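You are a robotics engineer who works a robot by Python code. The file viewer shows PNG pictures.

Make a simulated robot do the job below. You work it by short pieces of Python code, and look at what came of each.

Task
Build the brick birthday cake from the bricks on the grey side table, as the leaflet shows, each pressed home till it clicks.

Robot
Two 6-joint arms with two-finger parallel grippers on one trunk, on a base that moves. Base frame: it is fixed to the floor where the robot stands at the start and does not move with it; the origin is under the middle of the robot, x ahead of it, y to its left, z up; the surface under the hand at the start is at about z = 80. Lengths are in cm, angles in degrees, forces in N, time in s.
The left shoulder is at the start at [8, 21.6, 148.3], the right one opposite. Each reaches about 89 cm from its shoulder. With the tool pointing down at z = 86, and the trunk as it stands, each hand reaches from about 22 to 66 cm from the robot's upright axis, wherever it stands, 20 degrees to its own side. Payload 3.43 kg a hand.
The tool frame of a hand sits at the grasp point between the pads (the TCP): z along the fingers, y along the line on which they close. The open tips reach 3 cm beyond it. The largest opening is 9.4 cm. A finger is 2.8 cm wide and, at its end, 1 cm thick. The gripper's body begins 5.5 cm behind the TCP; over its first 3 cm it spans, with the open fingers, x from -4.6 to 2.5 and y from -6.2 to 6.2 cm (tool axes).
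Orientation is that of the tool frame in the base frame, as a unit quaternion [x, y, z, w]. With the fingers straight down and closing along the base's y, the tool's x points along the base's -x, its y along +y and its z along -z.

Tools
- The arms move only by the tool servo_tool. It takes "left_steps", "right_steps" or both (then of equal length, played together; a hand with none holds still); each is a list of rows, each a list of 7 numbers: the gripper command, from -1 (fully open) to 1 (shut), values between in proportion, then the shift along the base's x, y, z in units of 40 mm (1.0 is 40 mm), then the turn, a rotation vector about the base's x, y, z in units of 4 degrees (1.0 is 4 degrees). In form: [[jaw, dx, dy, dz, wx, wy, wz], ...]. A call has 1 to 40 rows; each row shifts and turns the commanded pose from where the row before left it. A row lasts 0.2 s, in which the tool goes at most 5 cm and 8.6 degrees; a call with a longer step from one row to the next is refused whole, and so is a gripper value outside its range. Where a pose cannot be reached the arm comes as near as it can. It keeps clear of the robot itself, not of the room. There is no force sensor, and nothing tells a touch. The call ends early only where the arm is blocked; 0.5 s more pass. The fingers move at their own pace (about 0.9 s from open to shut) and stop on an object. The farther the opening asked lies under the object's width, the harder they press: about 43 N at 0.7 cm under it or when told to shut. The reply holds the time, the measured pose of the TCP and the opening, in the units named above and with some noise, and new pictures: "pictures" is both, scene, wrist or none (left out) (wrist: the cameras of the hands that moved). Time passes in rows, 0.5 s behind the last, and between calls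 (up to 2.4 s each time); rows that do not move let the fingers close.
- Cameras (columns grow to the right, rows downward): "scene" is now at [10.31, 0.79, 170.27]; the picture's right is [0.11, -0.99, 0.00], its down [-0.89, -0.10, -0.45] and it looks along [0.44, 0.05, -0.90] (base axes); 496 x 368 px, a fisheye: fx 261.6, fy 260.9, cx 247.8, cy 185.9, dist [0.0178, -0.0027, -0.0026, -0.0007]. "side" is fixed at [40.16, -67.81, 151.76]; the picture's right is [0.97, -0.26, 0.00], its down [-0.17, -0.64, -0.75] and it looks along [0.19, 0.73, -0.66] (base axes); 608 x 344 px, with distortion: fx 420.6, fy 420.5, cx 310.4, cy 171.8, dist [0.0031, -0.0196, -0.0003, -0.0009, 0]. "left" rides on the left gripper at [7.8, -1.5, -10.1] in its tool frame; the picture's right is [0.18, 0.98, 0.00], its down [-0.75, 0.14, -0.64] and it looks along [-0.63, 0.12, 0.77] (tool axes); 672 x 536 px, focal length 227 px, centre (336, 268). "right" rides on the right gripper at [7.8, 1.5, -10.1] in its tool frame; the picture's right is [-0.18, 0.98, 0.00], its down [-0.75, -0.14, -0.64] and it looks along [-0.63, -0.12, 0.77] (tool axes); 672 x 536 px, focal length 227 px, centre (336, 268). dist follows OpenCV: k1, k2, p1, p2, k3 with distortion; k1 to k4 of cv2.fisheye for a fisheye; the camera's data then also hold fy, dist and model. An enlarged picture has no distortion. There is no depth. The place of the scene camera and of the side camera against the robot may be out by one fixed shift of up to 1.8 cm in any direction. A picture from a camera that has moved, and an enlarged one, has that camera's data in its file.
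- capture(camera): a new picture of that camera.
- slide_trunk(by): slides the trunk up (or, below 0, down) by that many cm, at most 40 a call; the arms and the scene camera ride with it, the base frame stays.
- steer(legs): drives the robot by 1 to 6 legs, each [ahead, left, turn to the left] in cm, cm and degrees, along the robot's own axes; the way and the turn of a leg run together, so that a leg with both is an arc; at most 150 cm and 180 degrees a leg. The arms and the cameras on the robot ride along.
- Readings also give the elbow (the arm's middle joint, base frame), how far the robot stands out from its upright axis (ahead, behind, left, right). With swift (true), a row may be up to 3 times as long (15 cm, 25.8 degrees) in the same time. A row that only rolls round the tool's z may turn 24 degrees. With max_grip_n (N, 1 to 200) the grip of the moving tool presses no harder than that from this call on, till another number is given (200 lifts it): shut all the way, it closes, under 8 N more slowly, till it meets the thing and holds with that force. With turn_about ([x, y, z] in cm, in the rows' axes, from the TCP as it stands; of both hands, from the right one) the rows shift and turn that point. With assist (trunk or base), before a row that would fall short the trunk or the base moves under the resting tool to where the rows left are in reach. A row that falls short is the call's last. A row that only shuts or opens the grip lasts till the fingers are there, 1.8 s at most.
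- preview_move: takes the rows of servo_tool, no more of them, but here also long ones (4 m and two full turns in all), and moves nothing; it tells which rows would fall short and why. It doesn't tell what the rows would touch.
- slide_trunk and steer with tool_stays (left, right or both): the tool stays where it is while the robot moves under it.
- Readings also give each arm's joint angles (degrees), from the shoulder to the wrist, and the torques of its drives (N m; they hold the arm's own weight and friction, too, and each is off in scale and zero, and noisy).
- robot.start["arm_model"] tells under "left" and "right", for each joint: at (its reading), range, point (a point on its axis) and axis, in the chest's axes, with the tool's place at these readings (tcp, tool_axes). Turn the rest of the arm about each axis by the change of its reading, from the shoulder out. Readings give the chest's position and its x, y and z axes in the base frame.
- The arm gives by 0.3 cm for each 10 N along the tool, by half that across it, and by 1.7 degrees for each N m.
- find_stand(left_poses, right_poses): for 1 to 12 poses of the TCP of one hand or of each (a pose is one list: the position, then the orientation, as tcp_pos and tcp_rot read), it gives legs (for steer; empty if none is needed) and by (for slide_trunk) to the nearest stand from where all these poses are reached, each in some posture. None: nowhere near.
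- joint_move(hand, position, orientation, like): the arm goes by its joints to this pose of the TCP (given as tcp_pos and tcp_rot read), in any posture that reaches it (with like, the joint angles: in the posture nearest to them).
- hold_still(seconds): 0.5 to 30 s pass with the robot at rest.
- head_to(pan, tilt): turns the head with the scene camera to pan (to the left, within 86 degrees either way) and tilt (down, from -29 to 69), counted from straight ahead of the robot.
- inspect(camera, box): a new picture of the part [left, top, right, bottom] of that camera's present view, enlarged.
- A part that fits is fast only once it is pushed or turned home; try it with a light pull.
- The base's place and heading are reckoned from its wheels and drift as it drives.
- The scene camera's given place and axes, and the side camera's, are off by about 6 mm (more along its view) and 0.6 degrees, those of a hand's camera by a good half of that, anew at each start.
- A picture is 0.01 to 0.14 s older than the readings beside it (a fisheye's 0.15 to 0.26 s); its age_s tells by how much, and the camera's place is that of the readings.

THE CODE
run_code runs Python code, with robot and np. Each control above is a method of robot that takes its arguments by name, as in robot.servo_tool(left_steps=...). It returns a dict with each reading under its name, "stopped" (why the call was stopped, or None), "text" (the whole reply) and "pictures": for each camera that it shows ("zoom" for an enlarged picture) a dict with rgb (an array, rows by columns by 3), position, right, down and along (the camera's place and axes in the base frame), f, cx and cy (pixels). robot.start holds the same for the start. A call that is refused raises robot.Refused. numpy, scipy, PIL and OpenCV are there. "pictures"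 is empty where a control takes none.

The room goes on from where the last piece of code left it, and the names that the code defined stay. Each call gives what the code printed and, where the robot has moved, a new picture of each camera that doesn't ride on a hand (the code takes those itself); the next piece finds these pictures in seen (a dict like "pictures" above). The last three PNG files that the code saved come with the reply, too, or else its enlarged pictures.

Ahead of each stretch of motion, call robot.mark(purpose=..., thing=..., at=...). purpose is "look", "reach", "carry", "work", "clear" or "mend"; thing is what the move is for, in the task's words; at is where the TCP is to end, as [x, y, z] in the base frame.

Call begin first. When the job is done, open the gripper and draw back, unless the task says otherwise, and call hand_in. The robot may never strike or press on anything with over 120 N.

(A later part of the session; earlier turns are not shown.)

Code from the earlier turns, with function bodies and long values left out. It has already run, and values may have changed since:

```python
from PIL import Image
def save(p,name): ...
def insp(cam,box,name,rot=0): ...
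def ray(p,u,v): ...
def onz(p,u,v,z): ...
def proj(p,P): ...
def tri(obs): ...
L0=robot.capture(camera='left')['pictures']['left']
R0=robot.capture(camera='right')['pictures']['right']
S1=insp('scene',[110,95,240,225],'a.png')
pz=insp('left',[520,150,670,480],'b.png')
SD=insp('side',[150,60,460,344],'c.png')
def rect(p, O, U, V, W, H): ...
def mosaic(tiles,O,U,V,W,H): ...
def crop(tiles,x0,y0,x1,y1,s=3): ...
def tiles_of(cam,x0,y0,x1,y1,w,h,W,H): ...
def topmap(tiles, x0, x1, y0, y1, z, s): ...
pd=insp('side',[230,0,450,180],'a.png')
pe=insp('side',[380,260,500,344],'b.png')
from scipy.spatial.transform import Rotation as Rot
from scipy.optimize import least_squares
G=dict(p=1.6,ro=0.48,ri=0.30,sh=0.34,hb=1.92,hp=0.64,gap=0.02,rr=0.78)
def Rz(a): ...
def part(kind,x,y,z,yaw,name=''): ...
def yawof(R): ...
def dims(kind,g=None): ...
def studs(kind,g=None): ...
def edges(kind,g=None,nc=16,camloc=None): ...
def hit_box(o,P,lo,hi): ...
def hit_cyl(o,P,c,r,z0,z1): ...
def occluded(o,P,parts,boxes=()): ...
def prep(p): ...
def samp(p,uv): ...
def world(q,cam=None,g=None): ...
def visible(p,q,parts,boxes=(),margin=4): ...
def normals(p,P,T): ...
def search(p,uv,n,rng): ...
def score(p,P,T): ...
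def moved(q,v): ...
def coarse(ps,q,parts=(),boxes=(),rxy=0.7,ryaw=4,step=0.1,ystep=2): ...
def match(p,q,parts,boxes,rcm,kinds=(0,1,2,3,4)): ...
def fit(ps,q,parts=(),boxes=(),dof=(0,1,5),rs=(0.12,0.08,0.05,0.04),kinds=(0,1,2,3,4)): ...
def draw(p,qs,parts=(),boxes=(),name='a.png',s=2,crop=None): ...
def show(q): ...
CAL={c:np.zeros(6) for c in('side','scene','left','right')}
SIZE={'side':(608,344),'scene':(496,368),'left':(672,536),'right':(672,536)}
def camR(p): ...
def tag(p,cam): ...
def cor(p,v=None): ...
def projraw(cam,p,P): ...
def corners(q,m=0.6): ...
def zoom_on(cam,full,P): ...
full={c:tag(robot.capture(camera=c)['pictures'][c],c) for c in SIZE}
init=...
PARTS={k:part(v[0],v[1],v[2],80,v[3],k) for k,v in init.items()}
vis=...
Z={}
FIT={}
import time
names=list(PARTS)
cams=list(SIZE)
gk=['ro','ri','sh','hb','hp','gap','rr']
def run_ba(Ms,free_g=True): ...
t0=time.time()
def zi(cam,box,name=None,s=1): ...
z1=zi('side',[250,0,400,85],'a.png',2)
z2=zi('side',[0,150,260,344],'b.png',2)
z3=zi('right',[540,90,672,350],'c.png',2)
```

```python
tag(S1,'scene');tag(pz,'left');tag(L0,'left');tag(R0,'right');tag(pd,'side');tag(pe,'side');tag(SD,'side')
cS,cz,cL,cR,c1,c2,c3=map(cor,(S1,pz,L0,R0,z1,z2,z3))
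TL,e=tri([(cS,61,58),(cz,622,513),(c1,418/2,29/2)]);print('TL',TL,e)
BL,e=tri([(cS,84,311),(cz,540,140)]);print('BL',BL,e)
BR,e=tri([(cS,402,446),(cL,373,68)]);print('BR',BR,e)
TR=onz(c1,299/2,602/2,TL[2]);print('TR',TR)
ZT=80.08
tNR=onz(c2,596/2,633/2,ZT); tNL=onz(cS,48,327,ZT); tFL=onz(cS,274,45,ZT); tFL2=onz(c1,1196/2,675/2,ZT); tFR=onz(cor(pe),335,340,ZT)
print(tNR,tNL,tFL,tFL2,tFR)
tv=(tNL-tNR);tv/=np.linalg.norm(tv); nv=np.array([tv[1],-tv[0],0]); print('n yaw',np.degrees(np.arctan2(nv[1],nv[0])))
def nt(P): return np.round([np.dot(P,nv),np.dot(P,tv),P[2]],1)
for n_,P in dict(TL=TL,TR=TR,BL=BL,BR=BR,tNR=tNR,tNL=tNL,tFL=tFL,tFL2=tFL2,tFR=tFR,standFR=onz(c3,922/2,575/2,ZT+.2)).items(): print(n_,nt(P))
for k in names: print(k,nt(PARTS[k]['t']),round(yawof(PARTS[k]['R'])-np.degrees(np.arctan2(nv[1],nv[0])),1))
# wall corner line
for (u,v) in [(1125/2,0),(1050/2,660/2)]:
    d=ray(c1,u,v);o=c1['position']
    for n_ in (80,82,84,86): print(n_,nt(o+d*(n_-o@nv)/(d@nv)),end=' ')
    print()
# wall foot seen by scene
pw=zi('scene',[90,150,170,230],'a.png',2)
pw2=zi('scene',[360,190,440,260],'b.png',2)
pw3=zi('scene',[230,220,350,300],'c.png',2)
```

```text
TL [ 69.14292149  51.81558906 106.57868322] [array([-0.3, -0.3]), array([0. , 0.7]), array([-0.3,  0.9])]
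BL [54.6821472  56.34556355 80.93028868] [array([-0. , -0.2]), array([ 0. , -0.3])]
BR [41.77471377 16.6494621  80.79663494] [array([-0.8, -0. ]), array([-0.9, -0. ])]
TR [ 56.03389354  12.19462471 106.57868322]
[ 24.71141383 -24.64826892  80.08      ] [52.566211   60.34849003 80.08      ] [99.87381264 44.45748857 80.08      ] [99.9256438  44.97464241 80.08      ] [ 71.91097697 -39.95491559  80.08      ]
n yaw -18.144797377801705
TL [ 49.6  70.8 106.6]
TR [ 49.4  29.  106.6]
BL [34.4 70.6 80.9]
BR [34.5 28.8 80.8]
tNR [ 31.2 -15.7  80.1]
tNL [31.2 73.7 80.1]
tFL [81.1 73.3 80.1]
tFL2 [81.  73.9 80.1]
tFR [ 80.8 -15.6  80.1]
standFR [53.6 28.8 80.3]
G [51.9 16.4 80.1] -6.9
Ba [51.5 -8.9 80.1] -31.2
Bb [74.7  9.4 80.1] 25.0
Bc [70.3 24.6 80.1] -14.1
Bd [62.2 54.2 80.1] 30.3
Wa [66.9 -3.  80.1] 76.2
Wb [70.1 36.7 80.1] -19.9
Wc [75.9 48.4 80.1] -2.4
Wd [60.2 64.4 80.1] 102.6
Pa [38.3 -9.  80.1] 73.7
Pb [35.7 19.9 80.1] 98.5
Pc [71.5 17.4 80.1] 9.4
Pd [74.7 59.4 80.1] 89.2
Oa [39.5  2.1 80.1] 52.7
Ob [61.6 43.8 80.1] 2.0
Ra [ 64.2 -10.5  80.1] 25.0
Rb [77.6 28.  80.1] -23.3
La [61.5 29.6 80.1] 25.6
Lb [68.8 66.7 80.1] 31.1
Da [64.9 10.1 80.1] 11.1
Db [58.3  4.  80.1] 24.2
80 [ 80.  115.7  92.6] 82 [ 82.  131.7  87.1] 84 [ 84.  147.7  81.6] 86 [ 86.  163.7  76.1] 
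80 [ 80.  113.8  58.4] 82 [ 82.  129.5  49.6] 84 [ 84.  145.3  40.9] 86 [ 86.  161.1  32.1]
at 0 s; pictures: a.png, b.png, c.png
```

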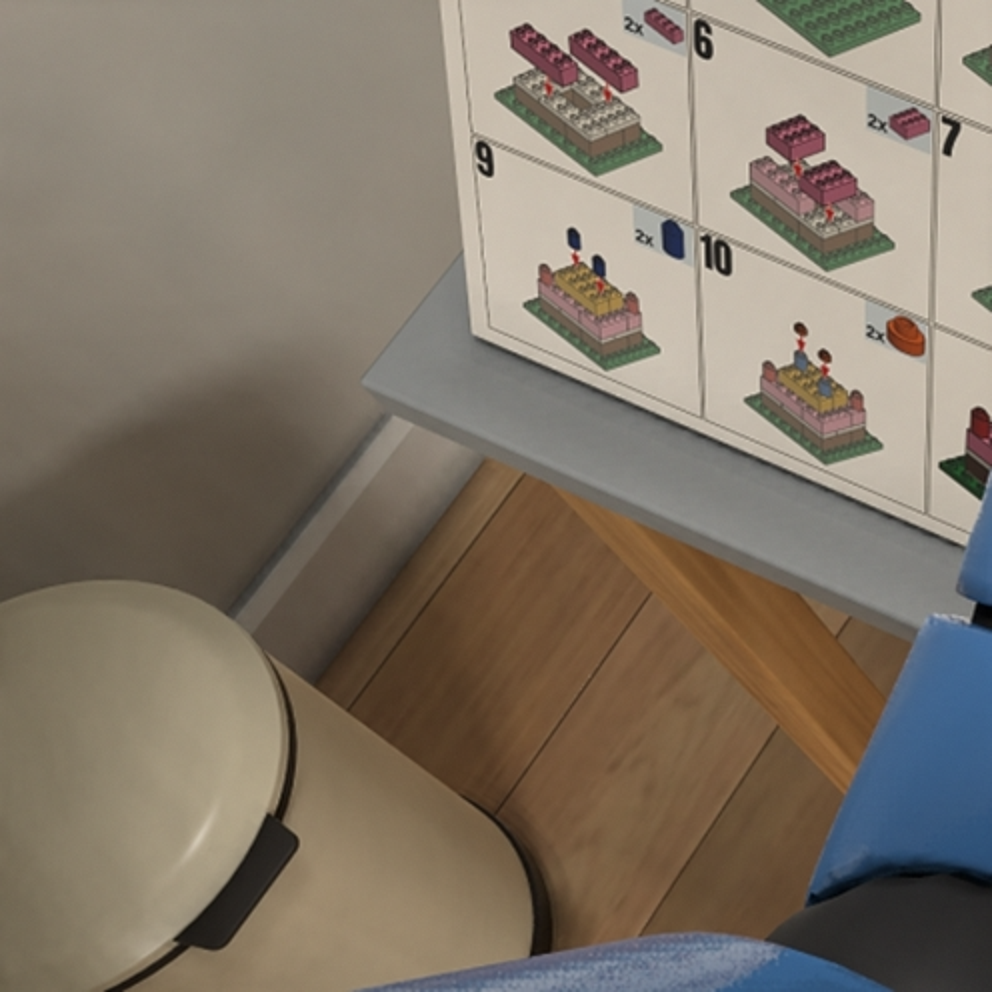

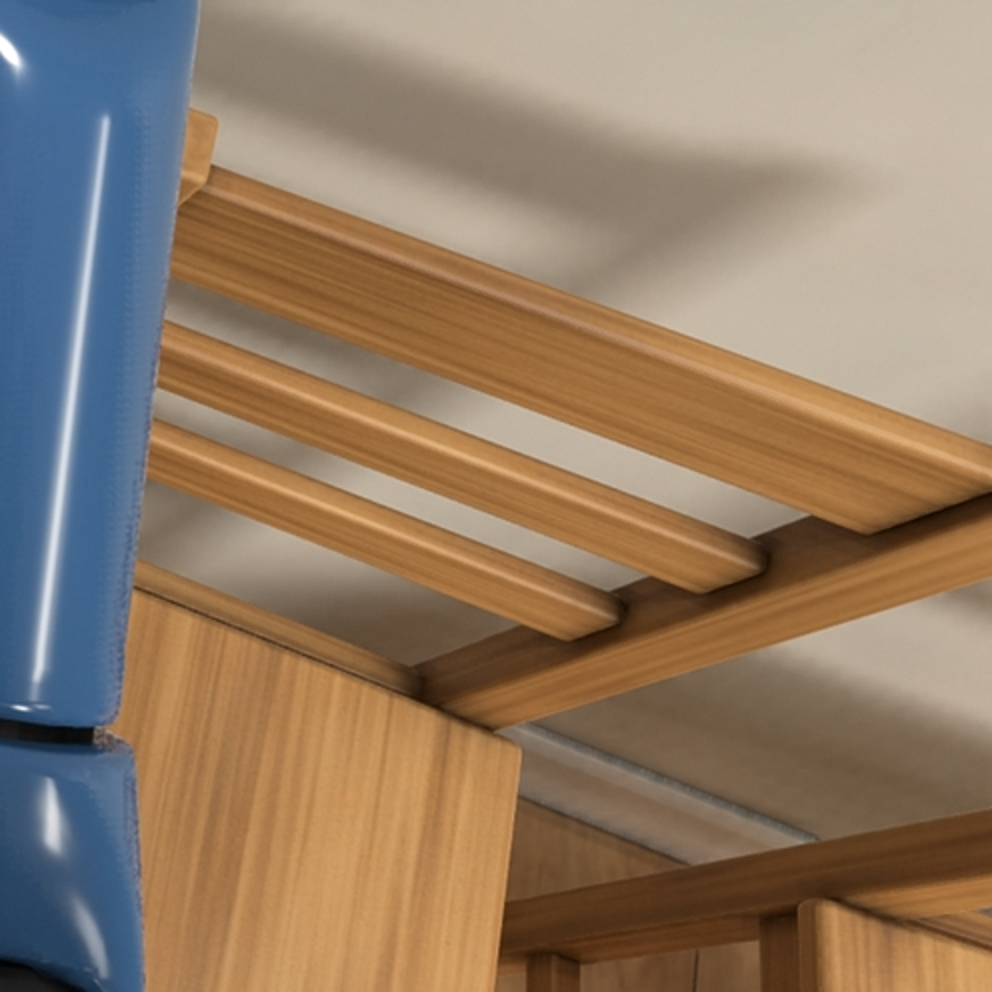

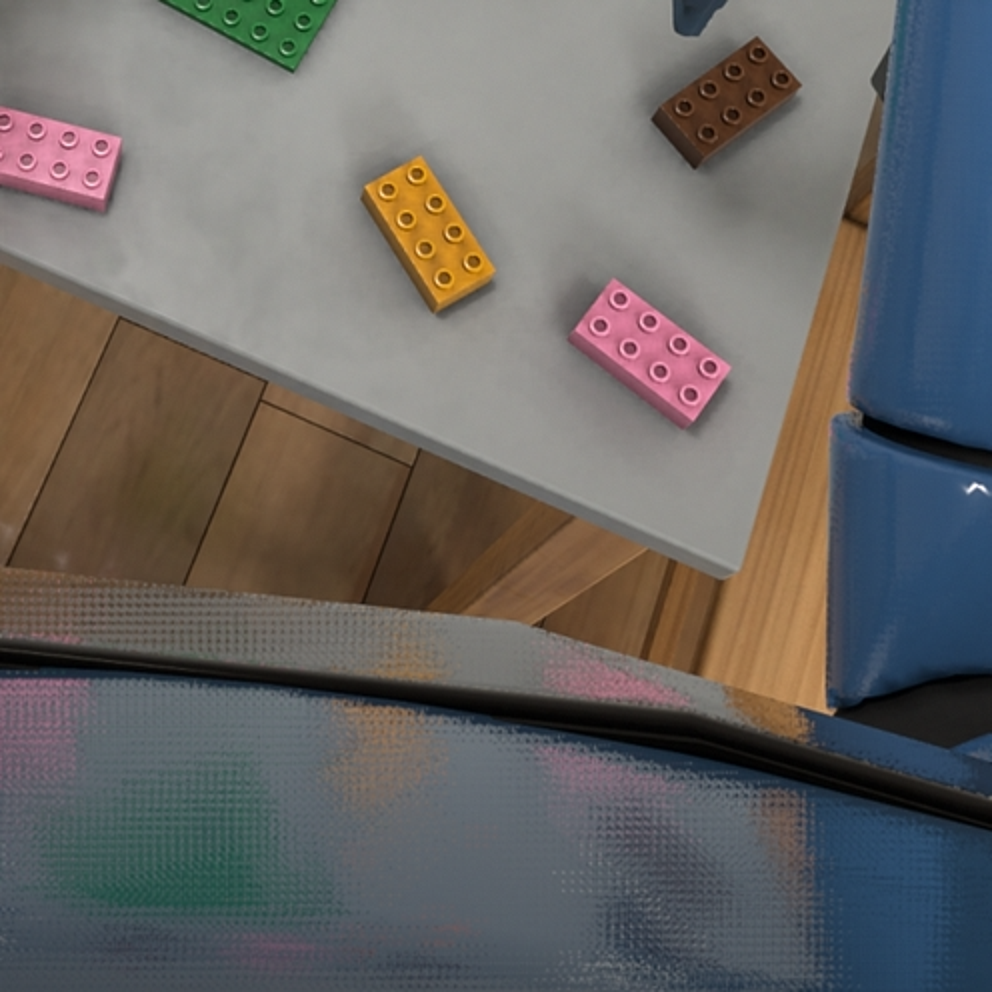

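```python
cw,cw2,cw3=map(cor,(pw,pw2,pw3))
print('left skirting foot',nt(onz(cw,320/2,685/2,0)),nt(onz(cw,485/2,460/2,0)))
print('back skirting foot',nt(onz(cw2,520/2,800/2,0)),nt(onz(cw2,690/2,863/2,0)))
for z in (6,8,10,12): print(z,'left sk top',nt(onz(cw,232/2,610/2,z)),'back sk top',nt(onz(cw2,535/2,724/2,z)),nt(onz(cw2,820/2,840/2,z)))
print('bin foot',nt(onz(cw,550/2,920/2,0)),nt(onz(cw,470/2,800/2,0)))
# legs: vertical edges -> rays; intersect with n planes
def onn(p,u,v,n_):
    d=ray(p,u,v);o=p['position'];return o+d*(n_-o@nv)/(d@nv)
for n_ in (32,33,34,35,36,38):
    print(n_,'L leg',nt(onn(cw,550/2,487/2,n_)),nt(onn(cw,845/2,790/2,n_)),'R leg',nt(onn(cw3,650/2,549/2,n_)),nt(onn(cw3,535/2,622/2,n_)),nt(onn(cw3,572/2,517/2,n_)),nt(onn(cw3,465/2,613/2,n_)))
print('side leg',[nt(onn(c2,672/2,665/2,n_)) for n_ in (33,34,35,36)])
# stay rods in side view
for (u,v) in [(365,243),(630,500),(410,225),(635,495),(120,0),(225,0),(80,322),(420,690),(0,465),(310,690)]:
    d=ray(c2,u/2,v/2);o=c2['position']
    print((u,v),[np.round(o+d*(y-o[1])/d[1],1) for y in (-15,0,15)])
print('base outline',[[np.round(onz(c2,u/2,v/2,z),1) for z in (15,25)] for u,v in [(280,605),(400,520),(500,475),(570,462),(640,475),(538,575)]])
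fs=robot.capture(camera='side')['pictures']['side']
Image.fromarray(fs['rgb']).resize((1216,688),Image.BICUBIC).save('a.png')
```

```text
left skirting foot [ 30.2 124.5   0. ] [ 49.5 124.8  -0. ]
back skirting foot [ 79.8 -90.6   0. ] [  80.2 -102.9    0. ]
6 left sk top [ 31.5 129.3   6. ] back sk top [ 83.5 -87.7   6. ] [  83.2 -107.7    6. ]
8 left sk top [ 31.2 127.7   8. ] back sk top [ 82.6 -86.5   8. ] [  82.3 -106.4    8. ]
10 left sk top [ 30.9 126.2  10. ] back sk top [ 81.6 -85.4  10. ] [  81.4 -105.    10. ]
12 left sk top [ 30.7 124.6  12. ] back sk top [ 80.7 -84.3  12. ] [  80.5 -103.6   12. ]
bin foot [22.7 99.5  0. ] [ 27.5 109.6   0. ]
32 L leg [32.  69.1 73.1] [32.  68.2 37.3] R leg [ 32.  -13.   73.2] [ 32.  -12.8  44.5] [32.  -9.2 72.8] [32.  -9.5 37.6]
33 L leg [33.  71.9 69. ] [33.  71.  31.6] R leg [ 33.  -13.7  69. ] [ 33.  -13.5  39.1] [33.  -9.8 68.6] [ 33.  -10.   31.9]
34 L leg [34.  74.8 64.8] [34.  73.8 25.9] R leg [ 34.  -14.4  64.9] [ 34.  -14.2  33.7] [ 34.  -10.3  64.4] [ 34.  -10.6  26.1]
35 L leg [35.  77.6 60.7] [35.  76.6 20.2] R leg [ 35.  -15.1  60.7] [ 35.  -14.9  28.3] [ 35.  -10.9  60.3] [ 35.  -11.2  20.4]
36 L leg [36.  80.5 56.5] [36.  79.4 14.4] R leg [ 36.  -15.9  56.6] [ 36.  -15.7  22.9] [ 36.  -11.4  56.1] [ 36.  -11.7  14.7]
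38 L leg [38.  86.2 48.2] [38. 85.  3.] R leg [ 38.  -17.3  48.3] [ 38.  -17.1  12.1] [ 38.  -12.5  47.8] [ 38.  -12.9   3.3]
side leg [array([ 33. , -13.6,  72.8]), array([ 34. , -15.1,  75.8]), array([ 35. , -16.5,  78.8]), array([ 36. , -18. ,  81.8])]
(365, 243) [array([ 19.2, -15. , 100.3]), array([13.2,  0. , 86. ]), array([ 7.3, 15. , 71.8])]
(630, 500) [array([ 25.9, -15. ,  77. ]), array([21.9,  0. , 56. ]), array([17.9, 15. , 35.1])]
(410, 225) [array([ 21.3, -15. , 100.9]), array([15.9,  0. , 86.8]), array([10.6, 15. , 72.7])]
(635, 495) [array([ 26.3, -15. ,  77.3]), array([22.4,  0. , 56.5]), array([18.5, 15. , 35.6])]
(120, 0) [array([ 15. , -15. , 115.2]), array([  7.9,   0. , 105.1]), array([ 0.8, 15. , 95.1])]
(225, 0) [array([ 18.5, -15. , 114.5]), array([ 12.3,   0. , 104.2]), array([ 6.2, 15. , 94. ])]
(80, 322) [array([  6.8, -15. ,  98.7]), array([-2.7,  0. , 83.9]), array([-12.2,  15. ,  69.2])]
(420, 690) [array([ 10.5, -15. ,  62.6]), array([ 2.1,  0. , 37.5]), array([-6.3, 15. , 12.5])]
(0, 465) [array([ -0.1, -15. ,  90.3]), array([-11.6,   0. ,  73.2]), array([-23. ,  15. ,  56.1])]
(310, 690) [array([  5.2, -15. ,  65.4]), array([-4.7,  0. , 41.1]), array([-14.6,  15. ,  16.9])]
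base outline [[array([-19.4,  26.1,  15. ]), array([-15. ,  19.2,  25. ])], [array([-8.8, 33. , 15. ]), array([-5.2, 25.6, 25. ])], [array([ 0.9, 36. , 15. ]), array([ 3.8, 28.4, 25. ])], [array([ 8. , 35.8, 15. ]), array([10.4, 28.1, 25. ])], [array([15.2, 32.2, 15. ]), array([17. , 24.8, 25. ])], [array([ 5. , 22.9, 15. ]), array([ 7.6, 16.2, 25. ])]]
at 0 s; pictures: a.png
```

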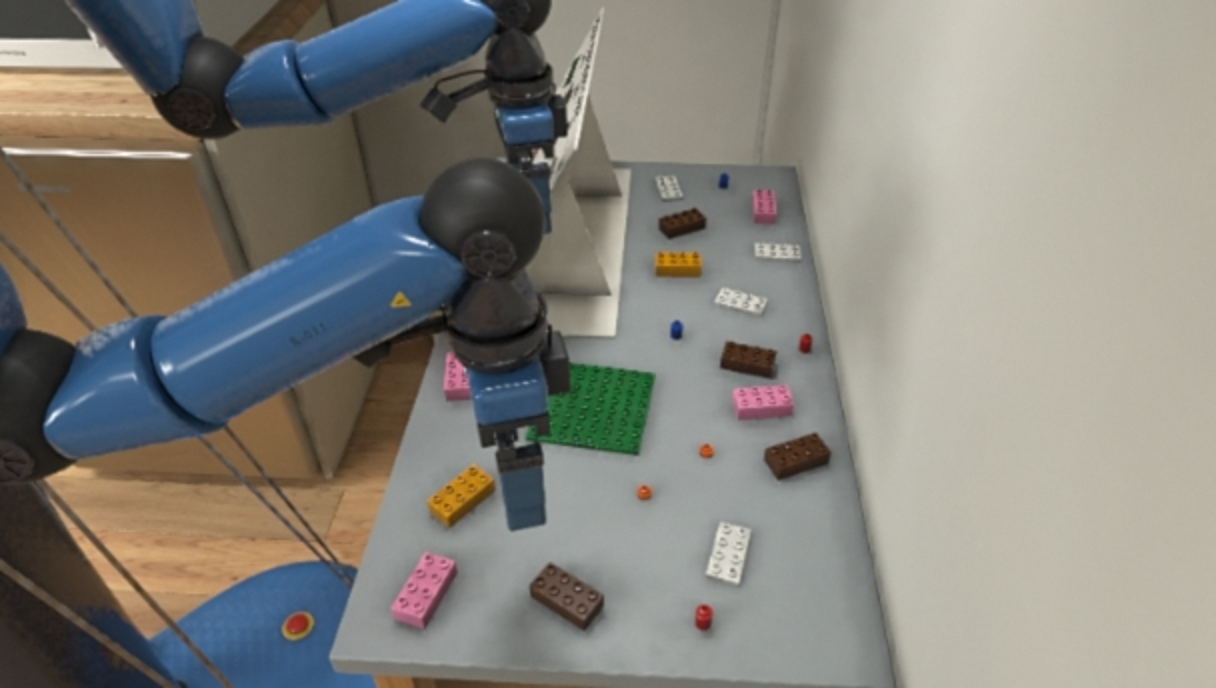

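```python
AM=robot.start['arm_model']
NY=np.degrees(np.arctan2(nv[1],nv[0])); WALL=81.2
def W_(n,t,z=0): return n*nv+t*tv+np.array([0,0,z])
def toolR(psi,tilt=0):
    # psi: heading of -x_tool; tilt>0: wrist leans to the camera side (tips point forward)
    return Rz(psi)@Rot.from_euler('y',-tilt,degrees=True).as_matrix()@np.diag([-1.,1,-1])
def fk(side,q):
    m=AM[side]; R=np.eye(3); t=np.zeros(3); pts=[]
    for i in range(7):
        pts.append(R@np.array(m['point'][i])+t)
        a=np.array(m['axis'][i])
        if np.linalg.norm(a)>0:
            Ri=Rot.from_rotvec(a/np.linalg.norm(a)*np.radians(q[i]-m['at'][i])).as_matrix(); p=np.array(m['point'][i])
            t=t+R@(p-Ri@p); R=R@Ri
    return np.array(pts),R@np.array(m['tcp'])+t,R@np.array(m['tool_axes']).T
L1,L2,O1,O2=36.43,31.97,5.83,-6.63
def ik(side,pos,R,stand):
    # stand: x,y,heading,chest z.  returns joints (approx) and world points
    Rb=Rz(stand[2]); c=np.array([stand[0],stand[1],stand[3]]); s=1 if side=='left' else -1
    S=c+Rb@np.array([7.97,21.57*s,0.02]); Wr=pos-20.5*R[:,2]; d=Wr-S; h=np.hypot(d[0],d[1]); D=np.linalg.norm(d)
    if D>L1+L2-0.01: return None
    az=np.degrees(np.arctan2(d[1],d[0])); j1=-((az-stand[2]+180)%360-180)*(-1 if side=='left' else 1)
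    bend=np.degrees(np.arccos((D*D-L1*L1-L2*L2)/(2*L1*L2))); a1=np.degrees(np.arctan2(h,-d[2]))-np.degrees(np.arccos((D*D+L1*L1-L2*L2)/(2*L1*D)))
    j2=a1-O1; j4=bend+O1-O2; e=np.array([d[0]/h,d[1]/h,0]); up=np.array([0,0,1.])
    dirv=lambda a: e*np.sin(np.radians(a))-up*np.cos(np.radians(a))
    E=S+L1*dirv(a1); f=dirv(j2+j4); j6=np.degrees(np.arccos(np.clip(f@R[:,2],-1,1)))
    roll=(np.degrees(np.arctan2(-R[1,0],-R[0,0]))-az+180)%360-180
    return dict(S=S,E=E,W=Wr,f=f,u=dirv(j2),j1=j1,j2=j2,j4=j4,j6=j6,roll=roll,D=D)
def d_leaf(P):
    n=P@nv;t=P@tv;z=P[:,2]
    a=np.array([34.5,80.5]);b=np.array([49.6,106.7]); ab=b-a; s=np.clip(((n-a[0])*ab[0]+(z-a[1])*ab[1])/(ab@ab),0,1)
    d2=np.hypot(n-a[0]-s*ab[0],z-a[1]-s*ab[1]); dt=np.maximum(0,np.maximum(28.8-t,t-70.8)); d=np.hypot(d2,dt)
    # ribs behind it
    a=np.array([53.,80.]);b=np.array([46.,100.]); ab=b-a; s=np.clip(((n-a[0])*ab[0]+(z-a[1])*ab[1])/(ab@ab),0,1)
    d2=np.hypot(n-a[0]-s*ab[0],z-a[1]-s*ab[1]); dt=np.maximum(0,np.maximum(36-t,t-64))
    return np.minimum(d,np.hypot(d2,dt))
def boxpts(lo,hi,k=4):
    g=np.stack(np.meshgrid(*[np.linspace(a,b,k) for a,b in zip(lo,hi)]),-1).reshape(-1,3); return g
def handpts(side,gap=5.0):
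    s=-1 if side=='left' else 1; w=max(4.6,gap/2+1.5)
    return np.vstack([boxpts([-1.4,-gap/2-1.3,-5.5],[1.4,gap/2+1.3,3]),boxpts([-2.5,-w,-8.5],[2.5,w,-5.5]),boxpts([-4.6,-3,-12],[3,3,-6.5]),boxpts([-3.2,-4.6,-15],[3.2,4.6,-8.5]),boxpts([6.5,1.5*s-2,-13],[10.5,1.5*s+2,-8.8],3)])
def clear(side,pos,R,stand,gap=5.0):
    k=ik(side,pos,R,stand)
    if k is None: return None
    s=np.linspace(0,31.7,33); P=k['W']-s[:,None]*k['f']; r=np.interp(s,[0,3,21,31.7],[3.6,3.0,3.8,4.3])
    s2=np.linspace(0,36,13); P=np.vstack([P,k['E'][None],k['S']+s2[:,None]*k['u'],k['W']+np.linspace(0,8,5)[:,None]*R[:,2]]); r=np.r_[r,5,np.full(13,5.),np.full(5,3.5)]
    H=handpts(side,gap)@R.T+pos
    k['arm']=(d_leaf(P)-r).min(); k['hand']=d_leaf(H).min(); k['wall']=min((WALL-P@nv-r).min(),(WALL-H@nv).min()); return k
def stand_of(n,t,h,z): p=W_(n,t); return (p[0],p[1],h+NY,z)
def grasp(k,mode,off=0,tilt=0,flip=False,tipz=0.7,psi=None):
    q=PARTS[k]; y=yawof(q['R'])+(90 if mode=='L' else 0) if psi is None else psi+NY
    if psi is None: y=(y-NY+60)%180-60+NY+(180 if flip else 0)
    R=toolR(y,tilt); tip=q['t']+Rz(y)@np.array([off,0,0])+[0,0,tipz]; return tip-3*R[:,2],R
def best(k,mode,off,tilt,n,t,tipz=0.7,psi=None,j4min=26,gap=5):
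    pos,R=grasp(k,mode,off,tilt,tipz=tipz,psi=psi); out=[]
    for h in range(0,75,6):
        b=None
        for z in np.arange(150.5,115,-0.5):
            c=clear('right',pos,R,stand_of(n,t,h,z),gap)
            if c and c['j4']>=j4min: b=(h,z,c['arm'],c['j4'],c['hand'],c['wall']); break
        if b: out.append(b)
    return out
for n,t in [(10,28),(10,22)]:
  print('axis',n,t)
  for k,mode,off,tilt,tipz,psi in [('Bd','A',1.6,0,.9,None),('Bd','A',0,-10,.9,None),('Wd','A',1.6,0,.1,None),('Wd','A',-1.6,0,.1,None),('Wc','A',-1.6,0,.1,None),('Pd','A',-1.6,0,.9,None),('Pd','L',0,0,.9,None),('Ob','A',0,0,.9,None),('Ob','A',0,-10,.9,None),('Lb','A',0,0,.8,40),('La','A',0,0,.8,20),('Wb','A',-1.6,0,.1,None)]:
    o=best(k,mode,off,tilt,n,t,tipz,psi); print(k,mode,off,tilt,'hand %.1f wall %.1f'%o[0][4:] if o else '',' '.join('%d:%.0f/%.1f'%b[:3] for b in o))
```

```text
axis 10 28
Bd A 1.6 0 hand 4.0 wall 12.1 0:117/-3.9 6:126/-3.7 12:132/-2.8 18:136/-0.9 24:140/0.3 30:144/1.4 36:147/2.2 42:150/3.4 48:150/1.9 54:150/0.6 60:150/-0.3 66:150/-1.0 72:150/-1.5
Bd A 0 -10 hand 5.0 wall 11.2 6:116/-4.0 12:125/-3.9 18:131/-2.9 24:136/-1.0 30:140/0.4 36:144/1.6 42:147/3.4 48:150/3.9 54:150/2.9 60:150/1.4 66:150/0.3 72:150/-0.4
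Wd A 1.6 0 hand 3.3 wall 16.1 18:118/-3.7 24:126/-3.7 30:132/-3.1 36:136/-1.9 42:140/-0.8 48:144/0.2 54:147/1.0 60:150/1.4 66:150/0.7 72:150/-0.5
Wd A -1.6 0 hand 3.6 wall 15.4 12:118/-3.7 18:126/-3.7 24:132/-3.5 30:136/-1.7 36:140/-0.5 42:144/0.5 48:147/1.3 54:150/1.7 60:150/0.9 66:150/-0.3 72:150/-1.2
Wc A -1.6 0 hand 14.1 wall 2.2 12:121/-4.1 18:128/-3.4 24:134/-0.5 30:138/0.9 36:142/3.5 42:145/4.8 48:148/5.8 54:150/6.4 60:150/5.6 66:150/3.9 72:150/2.8
Pd A -1.6 0 hand 17.8 wall 1.9 30:125/-4.2 36:131/-1.9 42:136/1.0 48:140/3.3 54:143/4.4 60:146/5.3 66:148/5.9 72:150/7.3
Pd L 0 0 hand 14.7 wall 1.9 30:121/-4.5 36:128/-2.7 42:134/0.3 48:138/2.0 54:142/3.9 60:144/5.7 66:146/6.0 72:148/7.1
Ob A 0 0 hand 2.3 wall 14.9 0:140/-1.0 6:144/-0.0 12:147/0.7 18:150/1.7 24:150/0.4 30:150/-0.6 36:150/-1.4 42:150/-1.9 48:150/-2.3 54:150/-2.6 60:150/-2.8 66:150/-2.9 72:150/-3.1
Ob A 0 -10 hand 4.9 wall 11.9 0:134/-2.0 6:138/-0.9 12:142/0.8 18:146/1.5 24:148/2.6 30:150/2.7 36:150/1.0 42:150/-0.1 48:150/-0.9 54:150/-1.4 60:150/-1.9 66:150/-2.1 72:150/-2.4
Lb A 0 0 hand 9.4 wall 7.0 36:124/-4.0 42:130/-2.3 48:136/0.1 54:140/1.8 60:143/3.6 66:146/4.1 72:148/5.3
La A 0 0 hand 5.6 wall 14.3 0:150/2.3 6:150/1.9 12:150/1.7 18:150/1.5 24:150/1.4 30:150/1.1 36:150/0.7 42:150/0.2 48:150/-0.4 54:150/-1.1 60:150/-1.9 66:150/-2.8 72:150/-3.1
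Wb A -1.6 0 hand 9.2 wall 7.3 0:136/-0.5 6:140/0.6 12:144/1.7 18:147/2.7 24:150/4.1 30:150/2.3 36:150/0.9 42:150/-0.1 48:150/-0.9 54:150/-1.4 60:150/-1.7 66:150/-2.0 72:150/-2.1
axis 10 22
Bd A 1.6 0 hand 4.0 wall 12.1 12:116/-4.0 18:126/-3.9 24:132/-2.7 30:136/-0.8 36:140/0.5 42:144/1.6 48:147/2.5 54:150/3.7 60:150/2.2 66:150/0.9 72:150/-0.0
Bd A 0 -10 hand 5.0 wall 11.2 18:116/-4.2 24:126/-4.0 30:132/-2.4 36:136/-0.2 42:140/1.2 48:144/2.6 54:147/3.7 60:150/4.4 66:150/3.4 72:150/1.9
Wd A 1.6 0 hand 3.3 wall 16.1 36:124/-3.9 42:131/-3.3 48:136/-1.6 54:140/-0.4 60:144/0.6 66:146/0.7 72:148/1.2
Wd A -1.6 0 hand 3.6 wall 15.4 24:116/-4.0 30:124/-3.8 36:131/-3.2 42:136/-1.5 48:140/-0.3 54:144/0.7 60:146/1.4 66:149/1.9 72:150/1.6
Wc A -1.6 0 hand 14.1 wall 2.2 24:124/-2.4 30:131/-1.4 36:136/0.1 42:140/2.2 48:143/4.3 54:146/5.0 60:148/5.4 66:150/6.6 72:150/6.2
Pd A -1.6 0 hand 17.8 wall 1.9 36:118/-4.1 42:126/-2.7 48:132/-0.8 54:136/1.5 60:140/3.4 66:142/4.0 72:145/5.5
Pd L 0 0 hand 14.7 wall 1.9 42:122/-4.4 48:130/-1.4 54:134/-0.0 60:138/2.2 66:141/3.6 72:144/4.8
Ob A 0 0 hand 2.3 wall 14.9 0:133/-2.8 6:138/-1.5 12:141/-0.7 18:144/0.3 24:148/1.1 30:150/2.2 36:150/0.5 42:150/-0.5 48:150/-1.3 54:150/-1.8 60:150/-2.2 66:150/-2.5 72:150/-2.7
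Ob A 0 -10 hand 4.9 wall 11.9 0:125/-3.7 6:131/-3.0 12:136/-1.1 18:140/0.3 24:144/1.4 30:146/2.3 36:150/3.5 42:150/2.4 48:150/1.0 54:150/-0.1 60:150/-0.8 66:150/-1.3 72:150/-1.7
Lb A 0 0 hand 9.4 wall 7.0 48:124/-5.0 54:130/-2.5 60:135/0.1 66:139/2.3 72:142/3.4
La A 0 0 hand 5.6 wall 14.3 0:148/3.1 6:150/3.3 12:150/3.0 18:150/2.8 24:150/2.7 30:150/2.5 36:150/2.3 42:150/2.0 48:150/1.6 54:150/1.0 60:150/0.3 66:150/-0.5 72:150/-1.5
Wb A -1.6 0 hand 9.2 wall 7.3 0:130/0.6 6:135/1.1 12:139/1.7 18:142/2.3 24:146/3.4 30:148/3.8 36:150/3.9 42:150/2.3 48:150/1.1 54:150/0.1 60:150/-0.7 66:150/-1.4 72:150/-1.7
at 0 s; pictures: none, as the robot has not moved
```

```python
st0=(0.02,0.06,0,148.15)
k=ik('right',np.array([43.09,-23.47,101.43]),toolR(0),st0); print({a:np.round(b,2) for a,b in k.items()})
rows=[[-1,0,0,-18/4,0,0,0],[-1,10/4,0,0,0,0,0]]+[[-1,0.25/4*2,0,0,0,0,0]]*20
r=robot.preview_move(right_steps=rows); print(r['text'])
for i in range(0,21,2):
    p=np.array([53.09+0.5*i,-23.47,83.43]); k=ik('right',p,toolR(0),st0); print(i+2,p,None if k is None else (round(k['D'],2),round(k['j4'],1)))
print(nt(onz(c2,595/2,315/2,0)),nt(onz(c2,150/2,298/2,0)))
pos,R=grasp('Wd','A',-1.6,0,tipz=.1)
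print(robot.find_stand(right_poses=[list(pos)+list(Rot.from_matrix(R).as_quat())])['text'])
```

```text
{'S': array([  7.99, -21.51, 148.17]), 'E': array([ 12.73, -21.77, 112.05]), 'W': array([ 43.09, -23.47, 121.93]), 'f': array([ 0.91, -0.05,  0.42]), 'u': array([ 0.03, -0.  , -1.  ]), 'j1': np.float64(3.2), 'j2': np.float64(1.66), 'j4': np.float64(112.97), 'j6': np.float64(114.63), 'roll': np.float64(3.2), 'D': np.float64(43.87)}
right hand would fall short: row 17, 18, 19, 20, 21, 22 (row 17: the arm is stretched; short by 0.5 cm and 0.0 degrees; the last pose is in reach with the trunk moved by -15.0 cm; with assist the robot looks for a place from which the rows are in reach)
2 [ 53.09 -23.47  83.43] (np.float64(63.21), np.float64(57.5))
4 [ 54.09 -23.47  83.43] (np.float64(63.92), np.float64(54.2))
6 [ 55.09 -23.47  83.43] (np.float64(64.65), np.float64(50.7))
8 [ 56.09 -23.47  83.43] (np.float64(65.38), np.float64(46.7))
10 [ 57.09 -23.47  83.43] (np.float64(66.12), np.float64(42.2))
12 [ 58.09 -23.47  83.43] (np.float64(66.87), np.float64(36.8))
14 [ 59.09 -23.47  83.43] (np.float64(67.62), np.float64(29.8))
16 [ 60.09 -23.47  83.43] (np.float64(68.38), np.float64(15.4))
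18 [ 61.09 -23.47  83.43] None
20 [ 62.09 -23.47  83.43] None
22 [ 63.09 -23.47  83.43] None
[-14.5  68.3   0. ] [-73.5  67.8   0. ]
legs: [[22.5, 37.5, 0.0], [0.0, 0.0, 15.0]]
by: -20.0
at 0 s; pictures: scene, side
```

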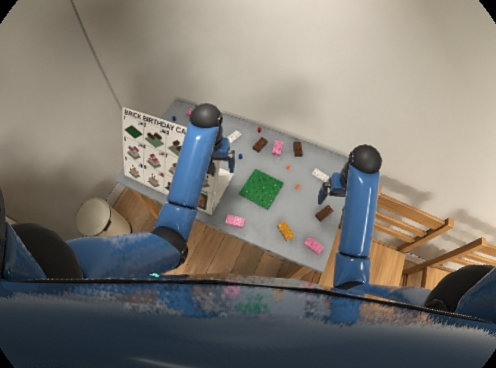

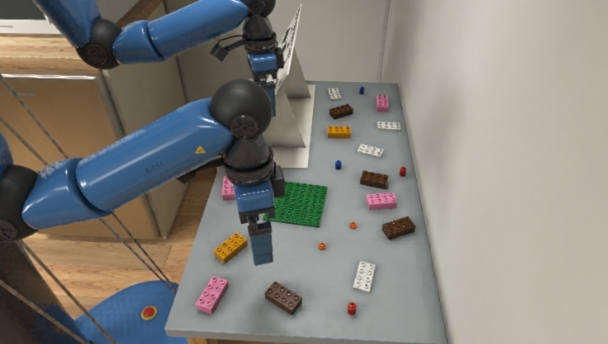

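```python
def ont(p,u,v,t_):
    d=ray(p,u,v);o=p['position'];return o+d*(t_-o@tv)/(d@tv)
cf=cor(full['side']); print('counter',[nt(ont(cf,u/2,v/2,67)) for u,v in [(205,112),(0,108),(325,478)]],'microwave',[nt(ont(cf,u/2,v/2,90)) for u,v in [(100,65),(60,0)]])
jobs=[('Ba','A',0,0,.9,None),('Bb','A',-1.6,0,.9,None),('Bb','A',0,0,.9,None),('Bc','A',-1.6,0,.9,None),('Wa','A',1.6,0,.1,None),('Wb','A',-1.6,0,.1,None),('Pa','A',0,0,.9,None),('Pb','A',0,0,.9,None),('Pc','A',-1.6,0,.9,None),('Oa','L',0,0,.9,None),('Ra','A',0,0,.8,-20),('Rb','A',0,14,.8,0),('La','A',0,0,.8,20),('Da','A',0,0,.1,0)]
for n,t,h in [(10,26,18),(10,26,24),(10,26,30),(10,24,30)]:
    print('stand',n,t,h)
    for k,mode,off,tilt,tipz,psi in jobs:
        pos,R=grasp(k,mode,off,tilt,tipz=tipz,psi=psi)
        for z in np.arange(150.5,115,-0.5):
            c=clear('right',pos,R,stand_of(n,t,h,z))
            if c and c['j4']>=32: print('  %s z%.0f j1 %.0f j4 %.0f arm %.1f hand %.1f wall %.1f'%(k,z,c['j1'],c['j4'],c['arm'],c['hand'],c['wall']),end=';'); break
    print()
```

```text
counter [array([-12.8,  67. ,  90.6]), array([-46.1,  67. ,  90.3]), array([-14.8,  67. ,   1.6])] microwave [array([-43.2,  90. ,  87.7]), array([-45.5,  90. ,  99.1])]
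stand 10 26 18
  Ba z150 j1 50 j4 82 arm 26.5 hand 29.3 wall 24.2;  Bb z150 j1 17 j4 34 arm 18.0 hand 26.5 wall 2.5;  Bb z149 j1 16 j4 33 arm 17.7 hand 26.8 wall 1.1;  Bc z150 j1 -3 j4 41 arm 7.6 hand 11.4 wall 7.3;  Wa z150 j1 30 j4 53 arm 22.3 hand 30.7 wall 8.7;  Wb z145 j1 -15 j4 33 arm 1.7 hand 9.2 wall 7.3;  Pa z150 j1 68 j4 96 arm 27.3 hand 32.7 wall 37.6;  Pb z150 j1 -28 j4 101 arm 7.8 hand 4.4 wall 40.4;  Pc z150 j1 7 j4 46 arm 12.3 hand 16.4 wall 6.2;  Oa z150 j1 39 j4 102 arm 23.5 hand 19.0 wall 36.2;  Ra z150 j1 43 j4 55 arm 26.0 hand 33.9 wall 11.6;  Rb z146 j1 -5 j4 35 arm 6.7 hand 14.8 wall 1.5;  La z150 j1 -12 j4 58 arm 2.0 hand 5.6 wall 14.3;  Da z150 j1 15 j4 62 arm 16.0 hand 17.9 wall 11.7;
stand 10 26 24
  Ba z150 j1 60 j4 83 arm 24.7 hand 29.3 wall 24.2;  Bb z150 j1 25 j4 43 arm 16.8 hand 26.5 wall 2.5;  Bb z150 j1 24 j4 36 arm 17.1 hand 26.8 wall 1.1;  Bc z150 j1 4 j4 51 arm 7.0 hand 11.4 wall 7.3;  Wa z150 j1 39 j4 57 arm 21.1 hand 30.7 wall 8.7;  Wb z148 j1 -9 j4 32 arm 2.7 hand 9.2 wall 7.3;  Pa z150 j1 81 j4 96 arm 24.8 hand 32.7 wall 37.6;  Pb z150 j1 -23 j4 103 arm 7.8 hand 4.4 wall 40.4;  Pc z150 j1 14 j4 54 arm 11.7 hand 16.4 wall 6.2;  Oa z150 j1 53 j4 102 arm 23.5 hand 19.0 wall 36.2;  Ra z150 j1 52 j4 58 arm 24.4 hand 33.9 wall 11.6;  Rb z150 j1 2 j4 32 arm 7.2 hand 14.8 wall 1.5;  La z150 j1 -6 j4 64 arm 1.8 hand 5.6 wall 14.3;  Da z150 j1 23 j4 67 arm 15.4 hand 17.9 wall 11.7;
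stand 10 26 30
  Ba z150 j1 70 j4 84 arm 22.7 hand 29.3 wall 24.2;  Bb z150 j1 33 j4 50 arm 15.6 hand 26.5 wall 2.5;  Bb z150 j1 32 j4 44 arm 15.7 hand 26.8 wall 1.1;  Bc z150 j1 12 j4 58 arm 6.4 hand 11.4 wall 7.3;  Wa z150 j1 48 j4 60 arm 19.7 hand 30.7 wall 8.7;  Wb z150 j1 -2 j4 33 arm 3.5 hand 9.2 wall 7.3;  Pa z150 j1 92 j4 95 arm 22.2 hand 32.7 wall 37.6;  Pb z150 j1 -17 j4 105 arm 7.8 hand 4.4 wall 40.4;  Pc z150 j1 22 j4 59 arm 10.9 hand 16.4 wall 6.2;  Oa z150 j1 68 j4 103 arm 22.7 hand 19.0 wall 36.2;  Ra z150 j1 61 j4 59 arm 22.8 hand 33.9 wall 11.6;  Rb z150 j1 9 j4 39 arm 6.5 hand 14.8 wall 1.5;  La z150 j1 2 j4 70 arm 1.6 hand 5.6 wall 14.3;  Da z150 j1 32 j4 71 arm 14.6 hand 17.9 wall 11.7;
stand 10 24 30
  Ba z150 j1 67 j4 86 arm 24.1 hand 29.3 wall 24.2;  Bb z150 j1 31 j4 50 arm 16.6 hand 26.5 wall 2.5;  Bb z150 j1 30 j4 44 arm 16.6 hand 26.8 wall 1.1;  Bc z150 j1 9 j4 56 arm 7.1 hand 11.4 wall 7.3;  Wa z150 j1 45 j4 62 arm 20.9 hand 30.7 wall 8.7;  Wb z149 j1 -4 j4 35 arm 2.9 hand 9.2 wall 7.3;  Pa z150 j1 90 j4 97 arm 23.5 hand 32.7 wall 37.6;  Pb z150 j1 -23 j4 104 arm 7.8 hand 4.4 wall 40.4;  Pc z150 j1 20 j4 59 arm 11.8 hand 16.4 wall 6.2;  Oa z150 j1 61 j4 103 arm 23.5 hand 19.0 wall 36.2;  Ra z150 j1 58 j4 62 arm 23.9 hand 33.9 wall 11.6;  Rb z150 j1 7 j4 35 arm 7.4 hand 14.8 wall 1.5;  La z150 j1 -1 j4 67 arm 2.1 hand 5.6 wall 14.3;  Da z150 j1 29 j4 71 arm 15.4 hand 17.9 wall 11.7;
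at 0 s; pictures: none, as the robot has not moved
```

```python
def vecR(v): return toolR(v[3],v[4])@Rot.from_euler('x',v[5],degrees=True).as_matrix()
def pv(pos,psi,tilt=0,gap=9.4,roll=0): return np.array([*pos,psi,tilt,roll,gap],float)
CMD={'left':pv([51.13,14.55,101.35],0),'right':pv([43.12,-23.43,101.38],0)}
LAST=dict(robot.start); LOG=[]
def dense(W,blend):
    W=[np.array(w,float) for w in W]; pts=[W[0]]
    for i in range(1,len(W)-1):
        a,b,c=W[i-1],W[i],W[i+1]; bl=blend[i-1] if np.ndim(blend) else blend
        fa=min(0.5,bl/max(np.linalg.norm((b-a)[:3]),1e-6)); fc=min(0.5,bl/max(np.linalg.norm((c-b)[:3]),1e-6))
        p0=b+(a-b)*fa;p2=b+(c-b)*fc
        pts+=list(np.linspace(pts[-1],p0,40)[1:]); pts+=[(1-s)**2*p0+2*s*(1-s)*b+s*s*p2 for s in np.linspace(0,1,21)[1:]]
    pts+=list(np.linspace(pts[-1],W[-1],40)[1:]); return np.array(pts)
def plan(start,W,v=3.6,w=7.6,blend=4,n=None,ease=(2,2.5)):
    P=dense([start]+list(W),blend); d=np.diff(P,axis=0)
    c=np.maximum(np.linalg.norm(d[:,:3],axis=1)/v,np.linalg.norm(d[:,3:6],axis=1)/w); c=np.maximum(c,abs(d[:,6])/2.0)+1e-9
    S=np.r_[0,np.cumsum(c)]
    N=n or 1
    while True:
        k=np.arange(N)+.5; sp=np.minimum(1,np.minimum(k/ease[0]+.1,(N-k)/ease[1]+.05))
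        if n or sp.sum()>=S[-1]: break
        N+=1
    s=np.cumsum(sp)/sp.sum()*S[-1]
    return np.stack([np.interp(s,S,P[:,j]) for j in range(7)],1)
def torows(start,Q):
    rows=[];a=start
    for b in Q:
        rv=Rot.from_matrix(vecR(b)@vecR(a).T).as_rotvec(degrees=True)
        rows.append([float(np.clip(1-b[6]/4.7,-1,1)),*((b[:3]-a[:3])/4).tolist(),*(rv/4).tolist()]); a=b
    return rows
def stand():
    x,y,h=LAST['robot x, y, heading']; c=LAST['chest position']; ax=np.array(LAST['chest axes']); return (c[0],c[1],np.degrees(np.arctan2(ax[0][1],ax[0][0])),c[2])
def meas(side='right',r=None):
    r=r or LAST; return np.array(r[side+'_tcp_pos']),Rot.from_quat(r[side+'_tcp_rot']).as_matrix()
def report(side='right'):
    p,R=meas(side); c=CMD[side]; e=Rot.from_matrix(R@vecR(c).T).as_rotvec(degrees=True)
    print('t=%.1f %s tcp'%(LAST['time'],side),p,'err',np.round(p-c[:3],2),'rot err',np.round(e,2),'gap',LAST[side+'_finger_gap'],'chest z',LAST['chest position'][2],'J',LAST[side+'_joint angles'],'stopped',LAST['stopped'])
def note(r):
    global LAST; LAST=r; LOG.append(({k:v for k,v in r.items() if k!='pictures'},{k:v.copy() for k,v in CMD.items()})); return r
def check(Q,side='right',st=None,verbose=True):
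    st=st or stand(); K=[clear(side,q[:3],vecR(q),st,q[6] if q[6]>0.5 else 3.2) for q in Q]
    if any(k is None for k in K):
        print('OUT OF REACH rows',[i for i,k in enumerate(K) if k is None]); return None
    o={a:round(float(min(k[a] for k in K)),1) for a in('arm','hand','wall','j4')}; o.update({a+'max':round(float(max(abs(k[a]) for k in K)),0) for a in('j1','j4','j6','roll')})
    if verbose: print(len(Q),'rows',o)
    return o
def play(Q=None,QL=None,quiet=False,**kw):
    n=len(Q) if Q is not None else len(QL)
    for i in range(0,n,40):
        a=dict(kw)
        if Q is not None: a['right_steps']=torows(CMD['right'],Q[i:i+40])
        if QL is not None: a['left_steps']=torows(CMD['left'],QL[i:i+40])
        r=robot.servo_tool(**a)
        if Q is not None: CMD['right']=Q[i:i+40][-1].copy()
        if QL is not None: CMD['left']=QL[i:i+40][-1].copy()
        note(r)
        if r['stopped']:
            report(); print(r['text']); raise RuntimeError('stopped: %s'%r['stopped'])
    if not quiet: report('right' if Q is not None else 'left')
    return r
def leg_to(frm,to):
    th=(to[2]-frm[2]+180)%360-180; d=Rz(-frm[2]-th/2)@np.array([to[0]-frm[0],to[1]-frm[1],0]); d/=np.sinc(th/360); return [float(d[0]),float(d[1]),float(th)]
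# first move
QL=plan(CMD['left'],[pv([46,15.5,103.5],3),pv([35.5,39,107],33,18)],v=3.0)
pos,R=grasp('Ba','A',0,0,tipz=.9)
QR=plan(CMD['right'],[pv(pos+[0,0,6],yawof(PARTS['Ba']['R']),0,5.6)],n=len(QL))
check(QL,'left');check(QR)
print([round(clear('left',q[:3],vecR(q),stand(),9.4)['hand'],1) for q in [CMD['left']]+list(QL)])
print(robot.preview_move(left_steps=torows(CMD['left'],QL),right_steps=torows(CMD['right'],QR))['text'])
for h in (18,30,50,70):
    st=stand_of(10,25,h,150.3); p=np.array([st[0],st[1],0])+Rz(st[2])@np.array([35.5,39,109.2]); print(h,nt(p),clear('left',p,toolR(33+st[2],18),st,9.4)['hand'])
```

```text
13 rows {'arm': 6.4, 'hand': 0.6, 'wall': 32.7, 'j4': 98.6, 'j1max': 32.0, 'j4max': 133.0, 'j6max': 117.0, 'rollmax': 12.0}
13 rows {'arm': 34.2, 'hand': 29.3, 'wall': 24.2, 'j4': 89.1, 'j1max': 5.0, 'j4max': 112.0, 'j6max': 114.0, 'rollmax': 45.0}
[np.float64(0.0), np.float64(0.6), np.float64(2.4), np.float64(4.8), np.float64(5.5), np.float64(6.8), np.float64(8.3), np.float64(9.9), np.float64(11.5), np.float64(13.1), np.float64(14.7), np.float64(16.4), np.float64(17.5), np.float64(17.9)]
left hand would fall short: row 3 (row 3: joint 5 at its end (1 is at the shoulder); short by 1.1 cm and 1.0 degrees; another posture of the arm reaches the last pose; with assist the robot looks for a place from which the rows are in reach)
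18 [ 31.7  73.1 109.2] 10.270362092928277
30 [ 21.2  76.5 109.2] 19.734773529433195
50 [  2.9  77.3 109.2] 35.318927745410264
70 [-14.5  71.7 109.2] 50.04000193394623
at 0 s; pictures: scene, side
```

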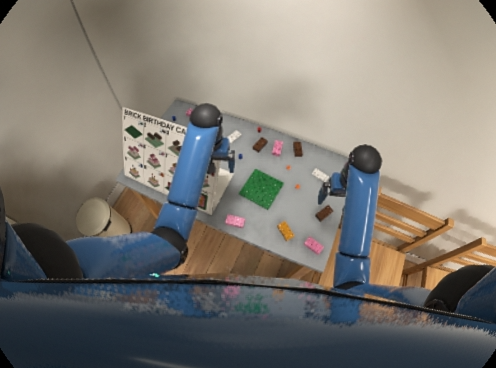

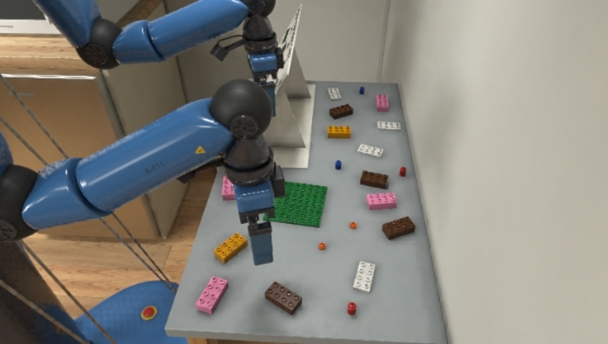

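```python
QL=plan(CMD['left'],[pv([46,15.5,102],3,5),pv([35.5,39,106],33,19)],v=3.0)
QR=plan(CMD['right'],[pv(pos+[0,0,6],yawof(PARTS['Ba']['R']),0,5.6)],n=len(QL))
check(QL,'left');check(QR)
tx=robot.preview_move(left_steps=torows(CMD['left'],QL),right_steps=torows(CMD['right'],QR))['text']; print(tx)
if 'short' not in tx or 'no row' in tx.lower():
    robot.mark(purpose='reach',thing='first brown brick',at=[float(x) for x in QR[-1][:3]])
    r=play(QR,QL); report('left'); print(r['text'])
```

```text
13 rows {'arm': 6.4, 'hand': 0.6, 'wall': 32.9, 'j4': 99.1, 'j1max': 32.0, 'j4max': 132.0, 'j6max': 111.0, 'rollmax': 12.0}
13 rows {'arm': 34.2, 'hand': 29.3, 'wall': 24.2, 'j4': 89.1, 'j1max': 5.0, 'j4max': 112.0, 'j6max': 114.0, 'rollmax': 45.0}
every row is in reach
t=3.2 right tcp [ 46.34 -24.62  89.98] err [ 0.14 -0.07 -0.01] rot err [-0.15 -0.06  0.21] gap 5.59 chest z 148.15 J [4.4, 4.4, 0.0, 88.7, -0.1, -93.0, 44.9] stopped None
t=3.2 left tcp [ 35.51  39.1  105.86] err [ 0.01  0.1  -0.14] rot err [-0.24  0.08 -0.05] gap 9.38 chest z 148.15 J [32.4, -10.6, 0.0, 132.0, 0.0, -102.6, 0.7] stopped None
time: 3.2
left_tcp_pos: [35.51, 39.1, 105.86]
left_tcp_rot: [-0.28, 0.946, 0.045, 0.157]
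left_finger_gap: 9.38
left_joint angles: [32.4, -10.6, 0.0, 132.0, 0.0, -102.6, 0.7]
left_joint torques: [-1.25, 4.41, -0.42, 7.2, 0.02, 0.34, -0.03]
left_elbow: [5.48, 20.03, 111.53]
right_tcp_pos: [46.34, -24.62, 89.98]
right_tcp_rot: [0.416, 0.909, -0.001, 0.001]
right_finger_gap: 5.59
right_joint angles: [4.4, 4.4, 0.0, 88.7, -0.1, -93.0, 44.9]
right_joint torques: [-0.12, 10.74, 0.07, 7.5, 0.07, -0.03, -0.07]
right_elbow: [14.63, -22.15, 112.66]
left joints allow a turn about the tool's z of: [170.0, -170.0]
right joints allow a turn about the tool's z of: [120.0, -210.0]
trunk travel left (down, up): [-81.4, 2.6]
robot x, y, heading: [0.22, -0.18, -0.1]
stands out: [51.6, 33.2, 45.0, 30.4]
chest position: [0.0, 0.05, 148.15]
chest axes: [[1.0, 0.0, -0.0001], [0.0, 1.0, 0.0], [0.0001, 0.0, 1.0]]
head pan, tilt: [6.2, 63.5]
at 3 s; pictures: scene, side
```

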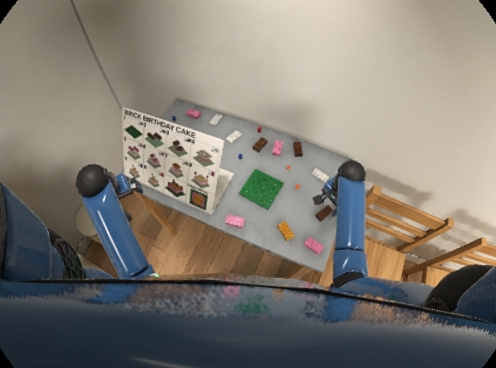

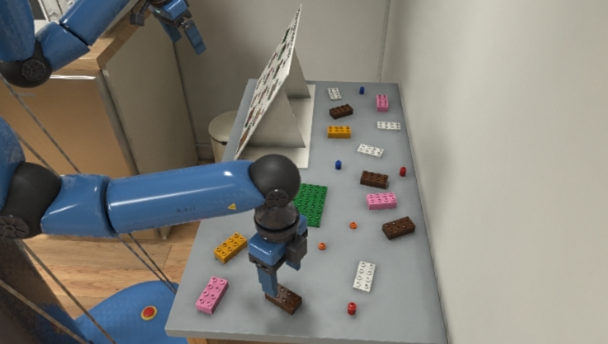

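```python
tS=[cor(zi('scene',b)) for b in [[115,100,185,160],[115,140,185,200],[165,115,235,175],[160,160,230,220]]]
Image.fromarray(mosaic(tS,TL,BR-BL,BL-TL,1300,930)).save('a.png')
def hand_boxes(side='right',r=None):
    r=r or LAST; p,R=meas(side,r); g=r[side+'_finger_gap']/2; B=[]
    for s in(-1,1):
        for z0,z1,th in((1,3.08,1.2),(-3.5,1,1.75),(-5.6,-3.5,2.2)):
            a,b=sorted([s*(g+0.06),s*(g+th)]); B.append((R,p,[-1.5,a,z0],[1.5,b,z1]))
    B.append((R,p,[-2.7,-6.2,-9],[2.7,6.2,-5.3])); return B
fR=tag(robot.capture(camera='right')['pictures']['right'],'right'); save(fR,'b.png')
Z2={}
for k in ['Ba','Oa','Pa','G','Db','Wa','Ra','Pb']:
    p=zoom_on('right',fR,corners(PARTS[k]))
    if p is None: continue
    q,info=fit([cor(p)],PARTS[k],boxes=hand_boxes(),rs=(0.25,0.2,0.12,0.08,0.05)); Z2[k]=p
    print(show(q),info,np.round(q['t']-PARTS[k]['t'],3))
q6,info=fit([cor(Z2['Ba'])],PARTS['Ba'],boxes=hand_boxes(),dof=range(6),rs=(0.25,0.2,0.12,0.08,0.05,0.04)); print(show(q6),info)
draw(cor(Z2['Ba']),[q6],boxes=hand_boxes(),name='c.png');
```

```text
Ba brick t=[ 46.14  -24.432  80.089] yaw=-49.38 tilt=[0. 0.] {'n': 424, 'nvis': 424, 'med': 0.6, 'inl': 0.9} [-0.06   0.115  0.   ]
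Pa brick t=[ 33.572 -20.414  80.089] yaw=55.57 tilt=[0. 0.] {'n': 322, 'nvis': 324, 'med': 0.49, 'inl': 0.92} [0.009 0.107 0.   ]
G base t=[54.367 -0.528 80.089] yaw=-25.12 tilt=[0. 0.] {'n': 167, 'nvis': 167, 'med': 0.48, 'inl': 0.87} [-0.092  0.021  0.   ]
Db dot t=[ 56.555 -14.293  80.089] yaw=6.07 tilt=[0. 0.] {'n': 98, 'nvis': 98, 'med': 0.31, 'inl': 0.93} [-0.122  0.049  0.   ]
Wa plate t=[ 62.461 -23.563  80.089] yaw=57.98 tilt=[0. 0.] {'n': 312, 'nvis': 314, 'med': 0.35, 'inl': 0.97} [-0.163  0.097  0.   ]
Ra cyl t=[ 57.772 -29.971  80.089] yaw=6.89 tilt=[0. 0.] None [0. 0. 0.]
Ba brick t=[ 46.165 -24.462  79.988] yaw=-49.40 tilt=[-0.2  -0.12] {'n': 422, 'nvis': 424, 'med': 0.31, 'inl': 0.96}
at 3 s; pictures: a.png, b.png, c.png
```

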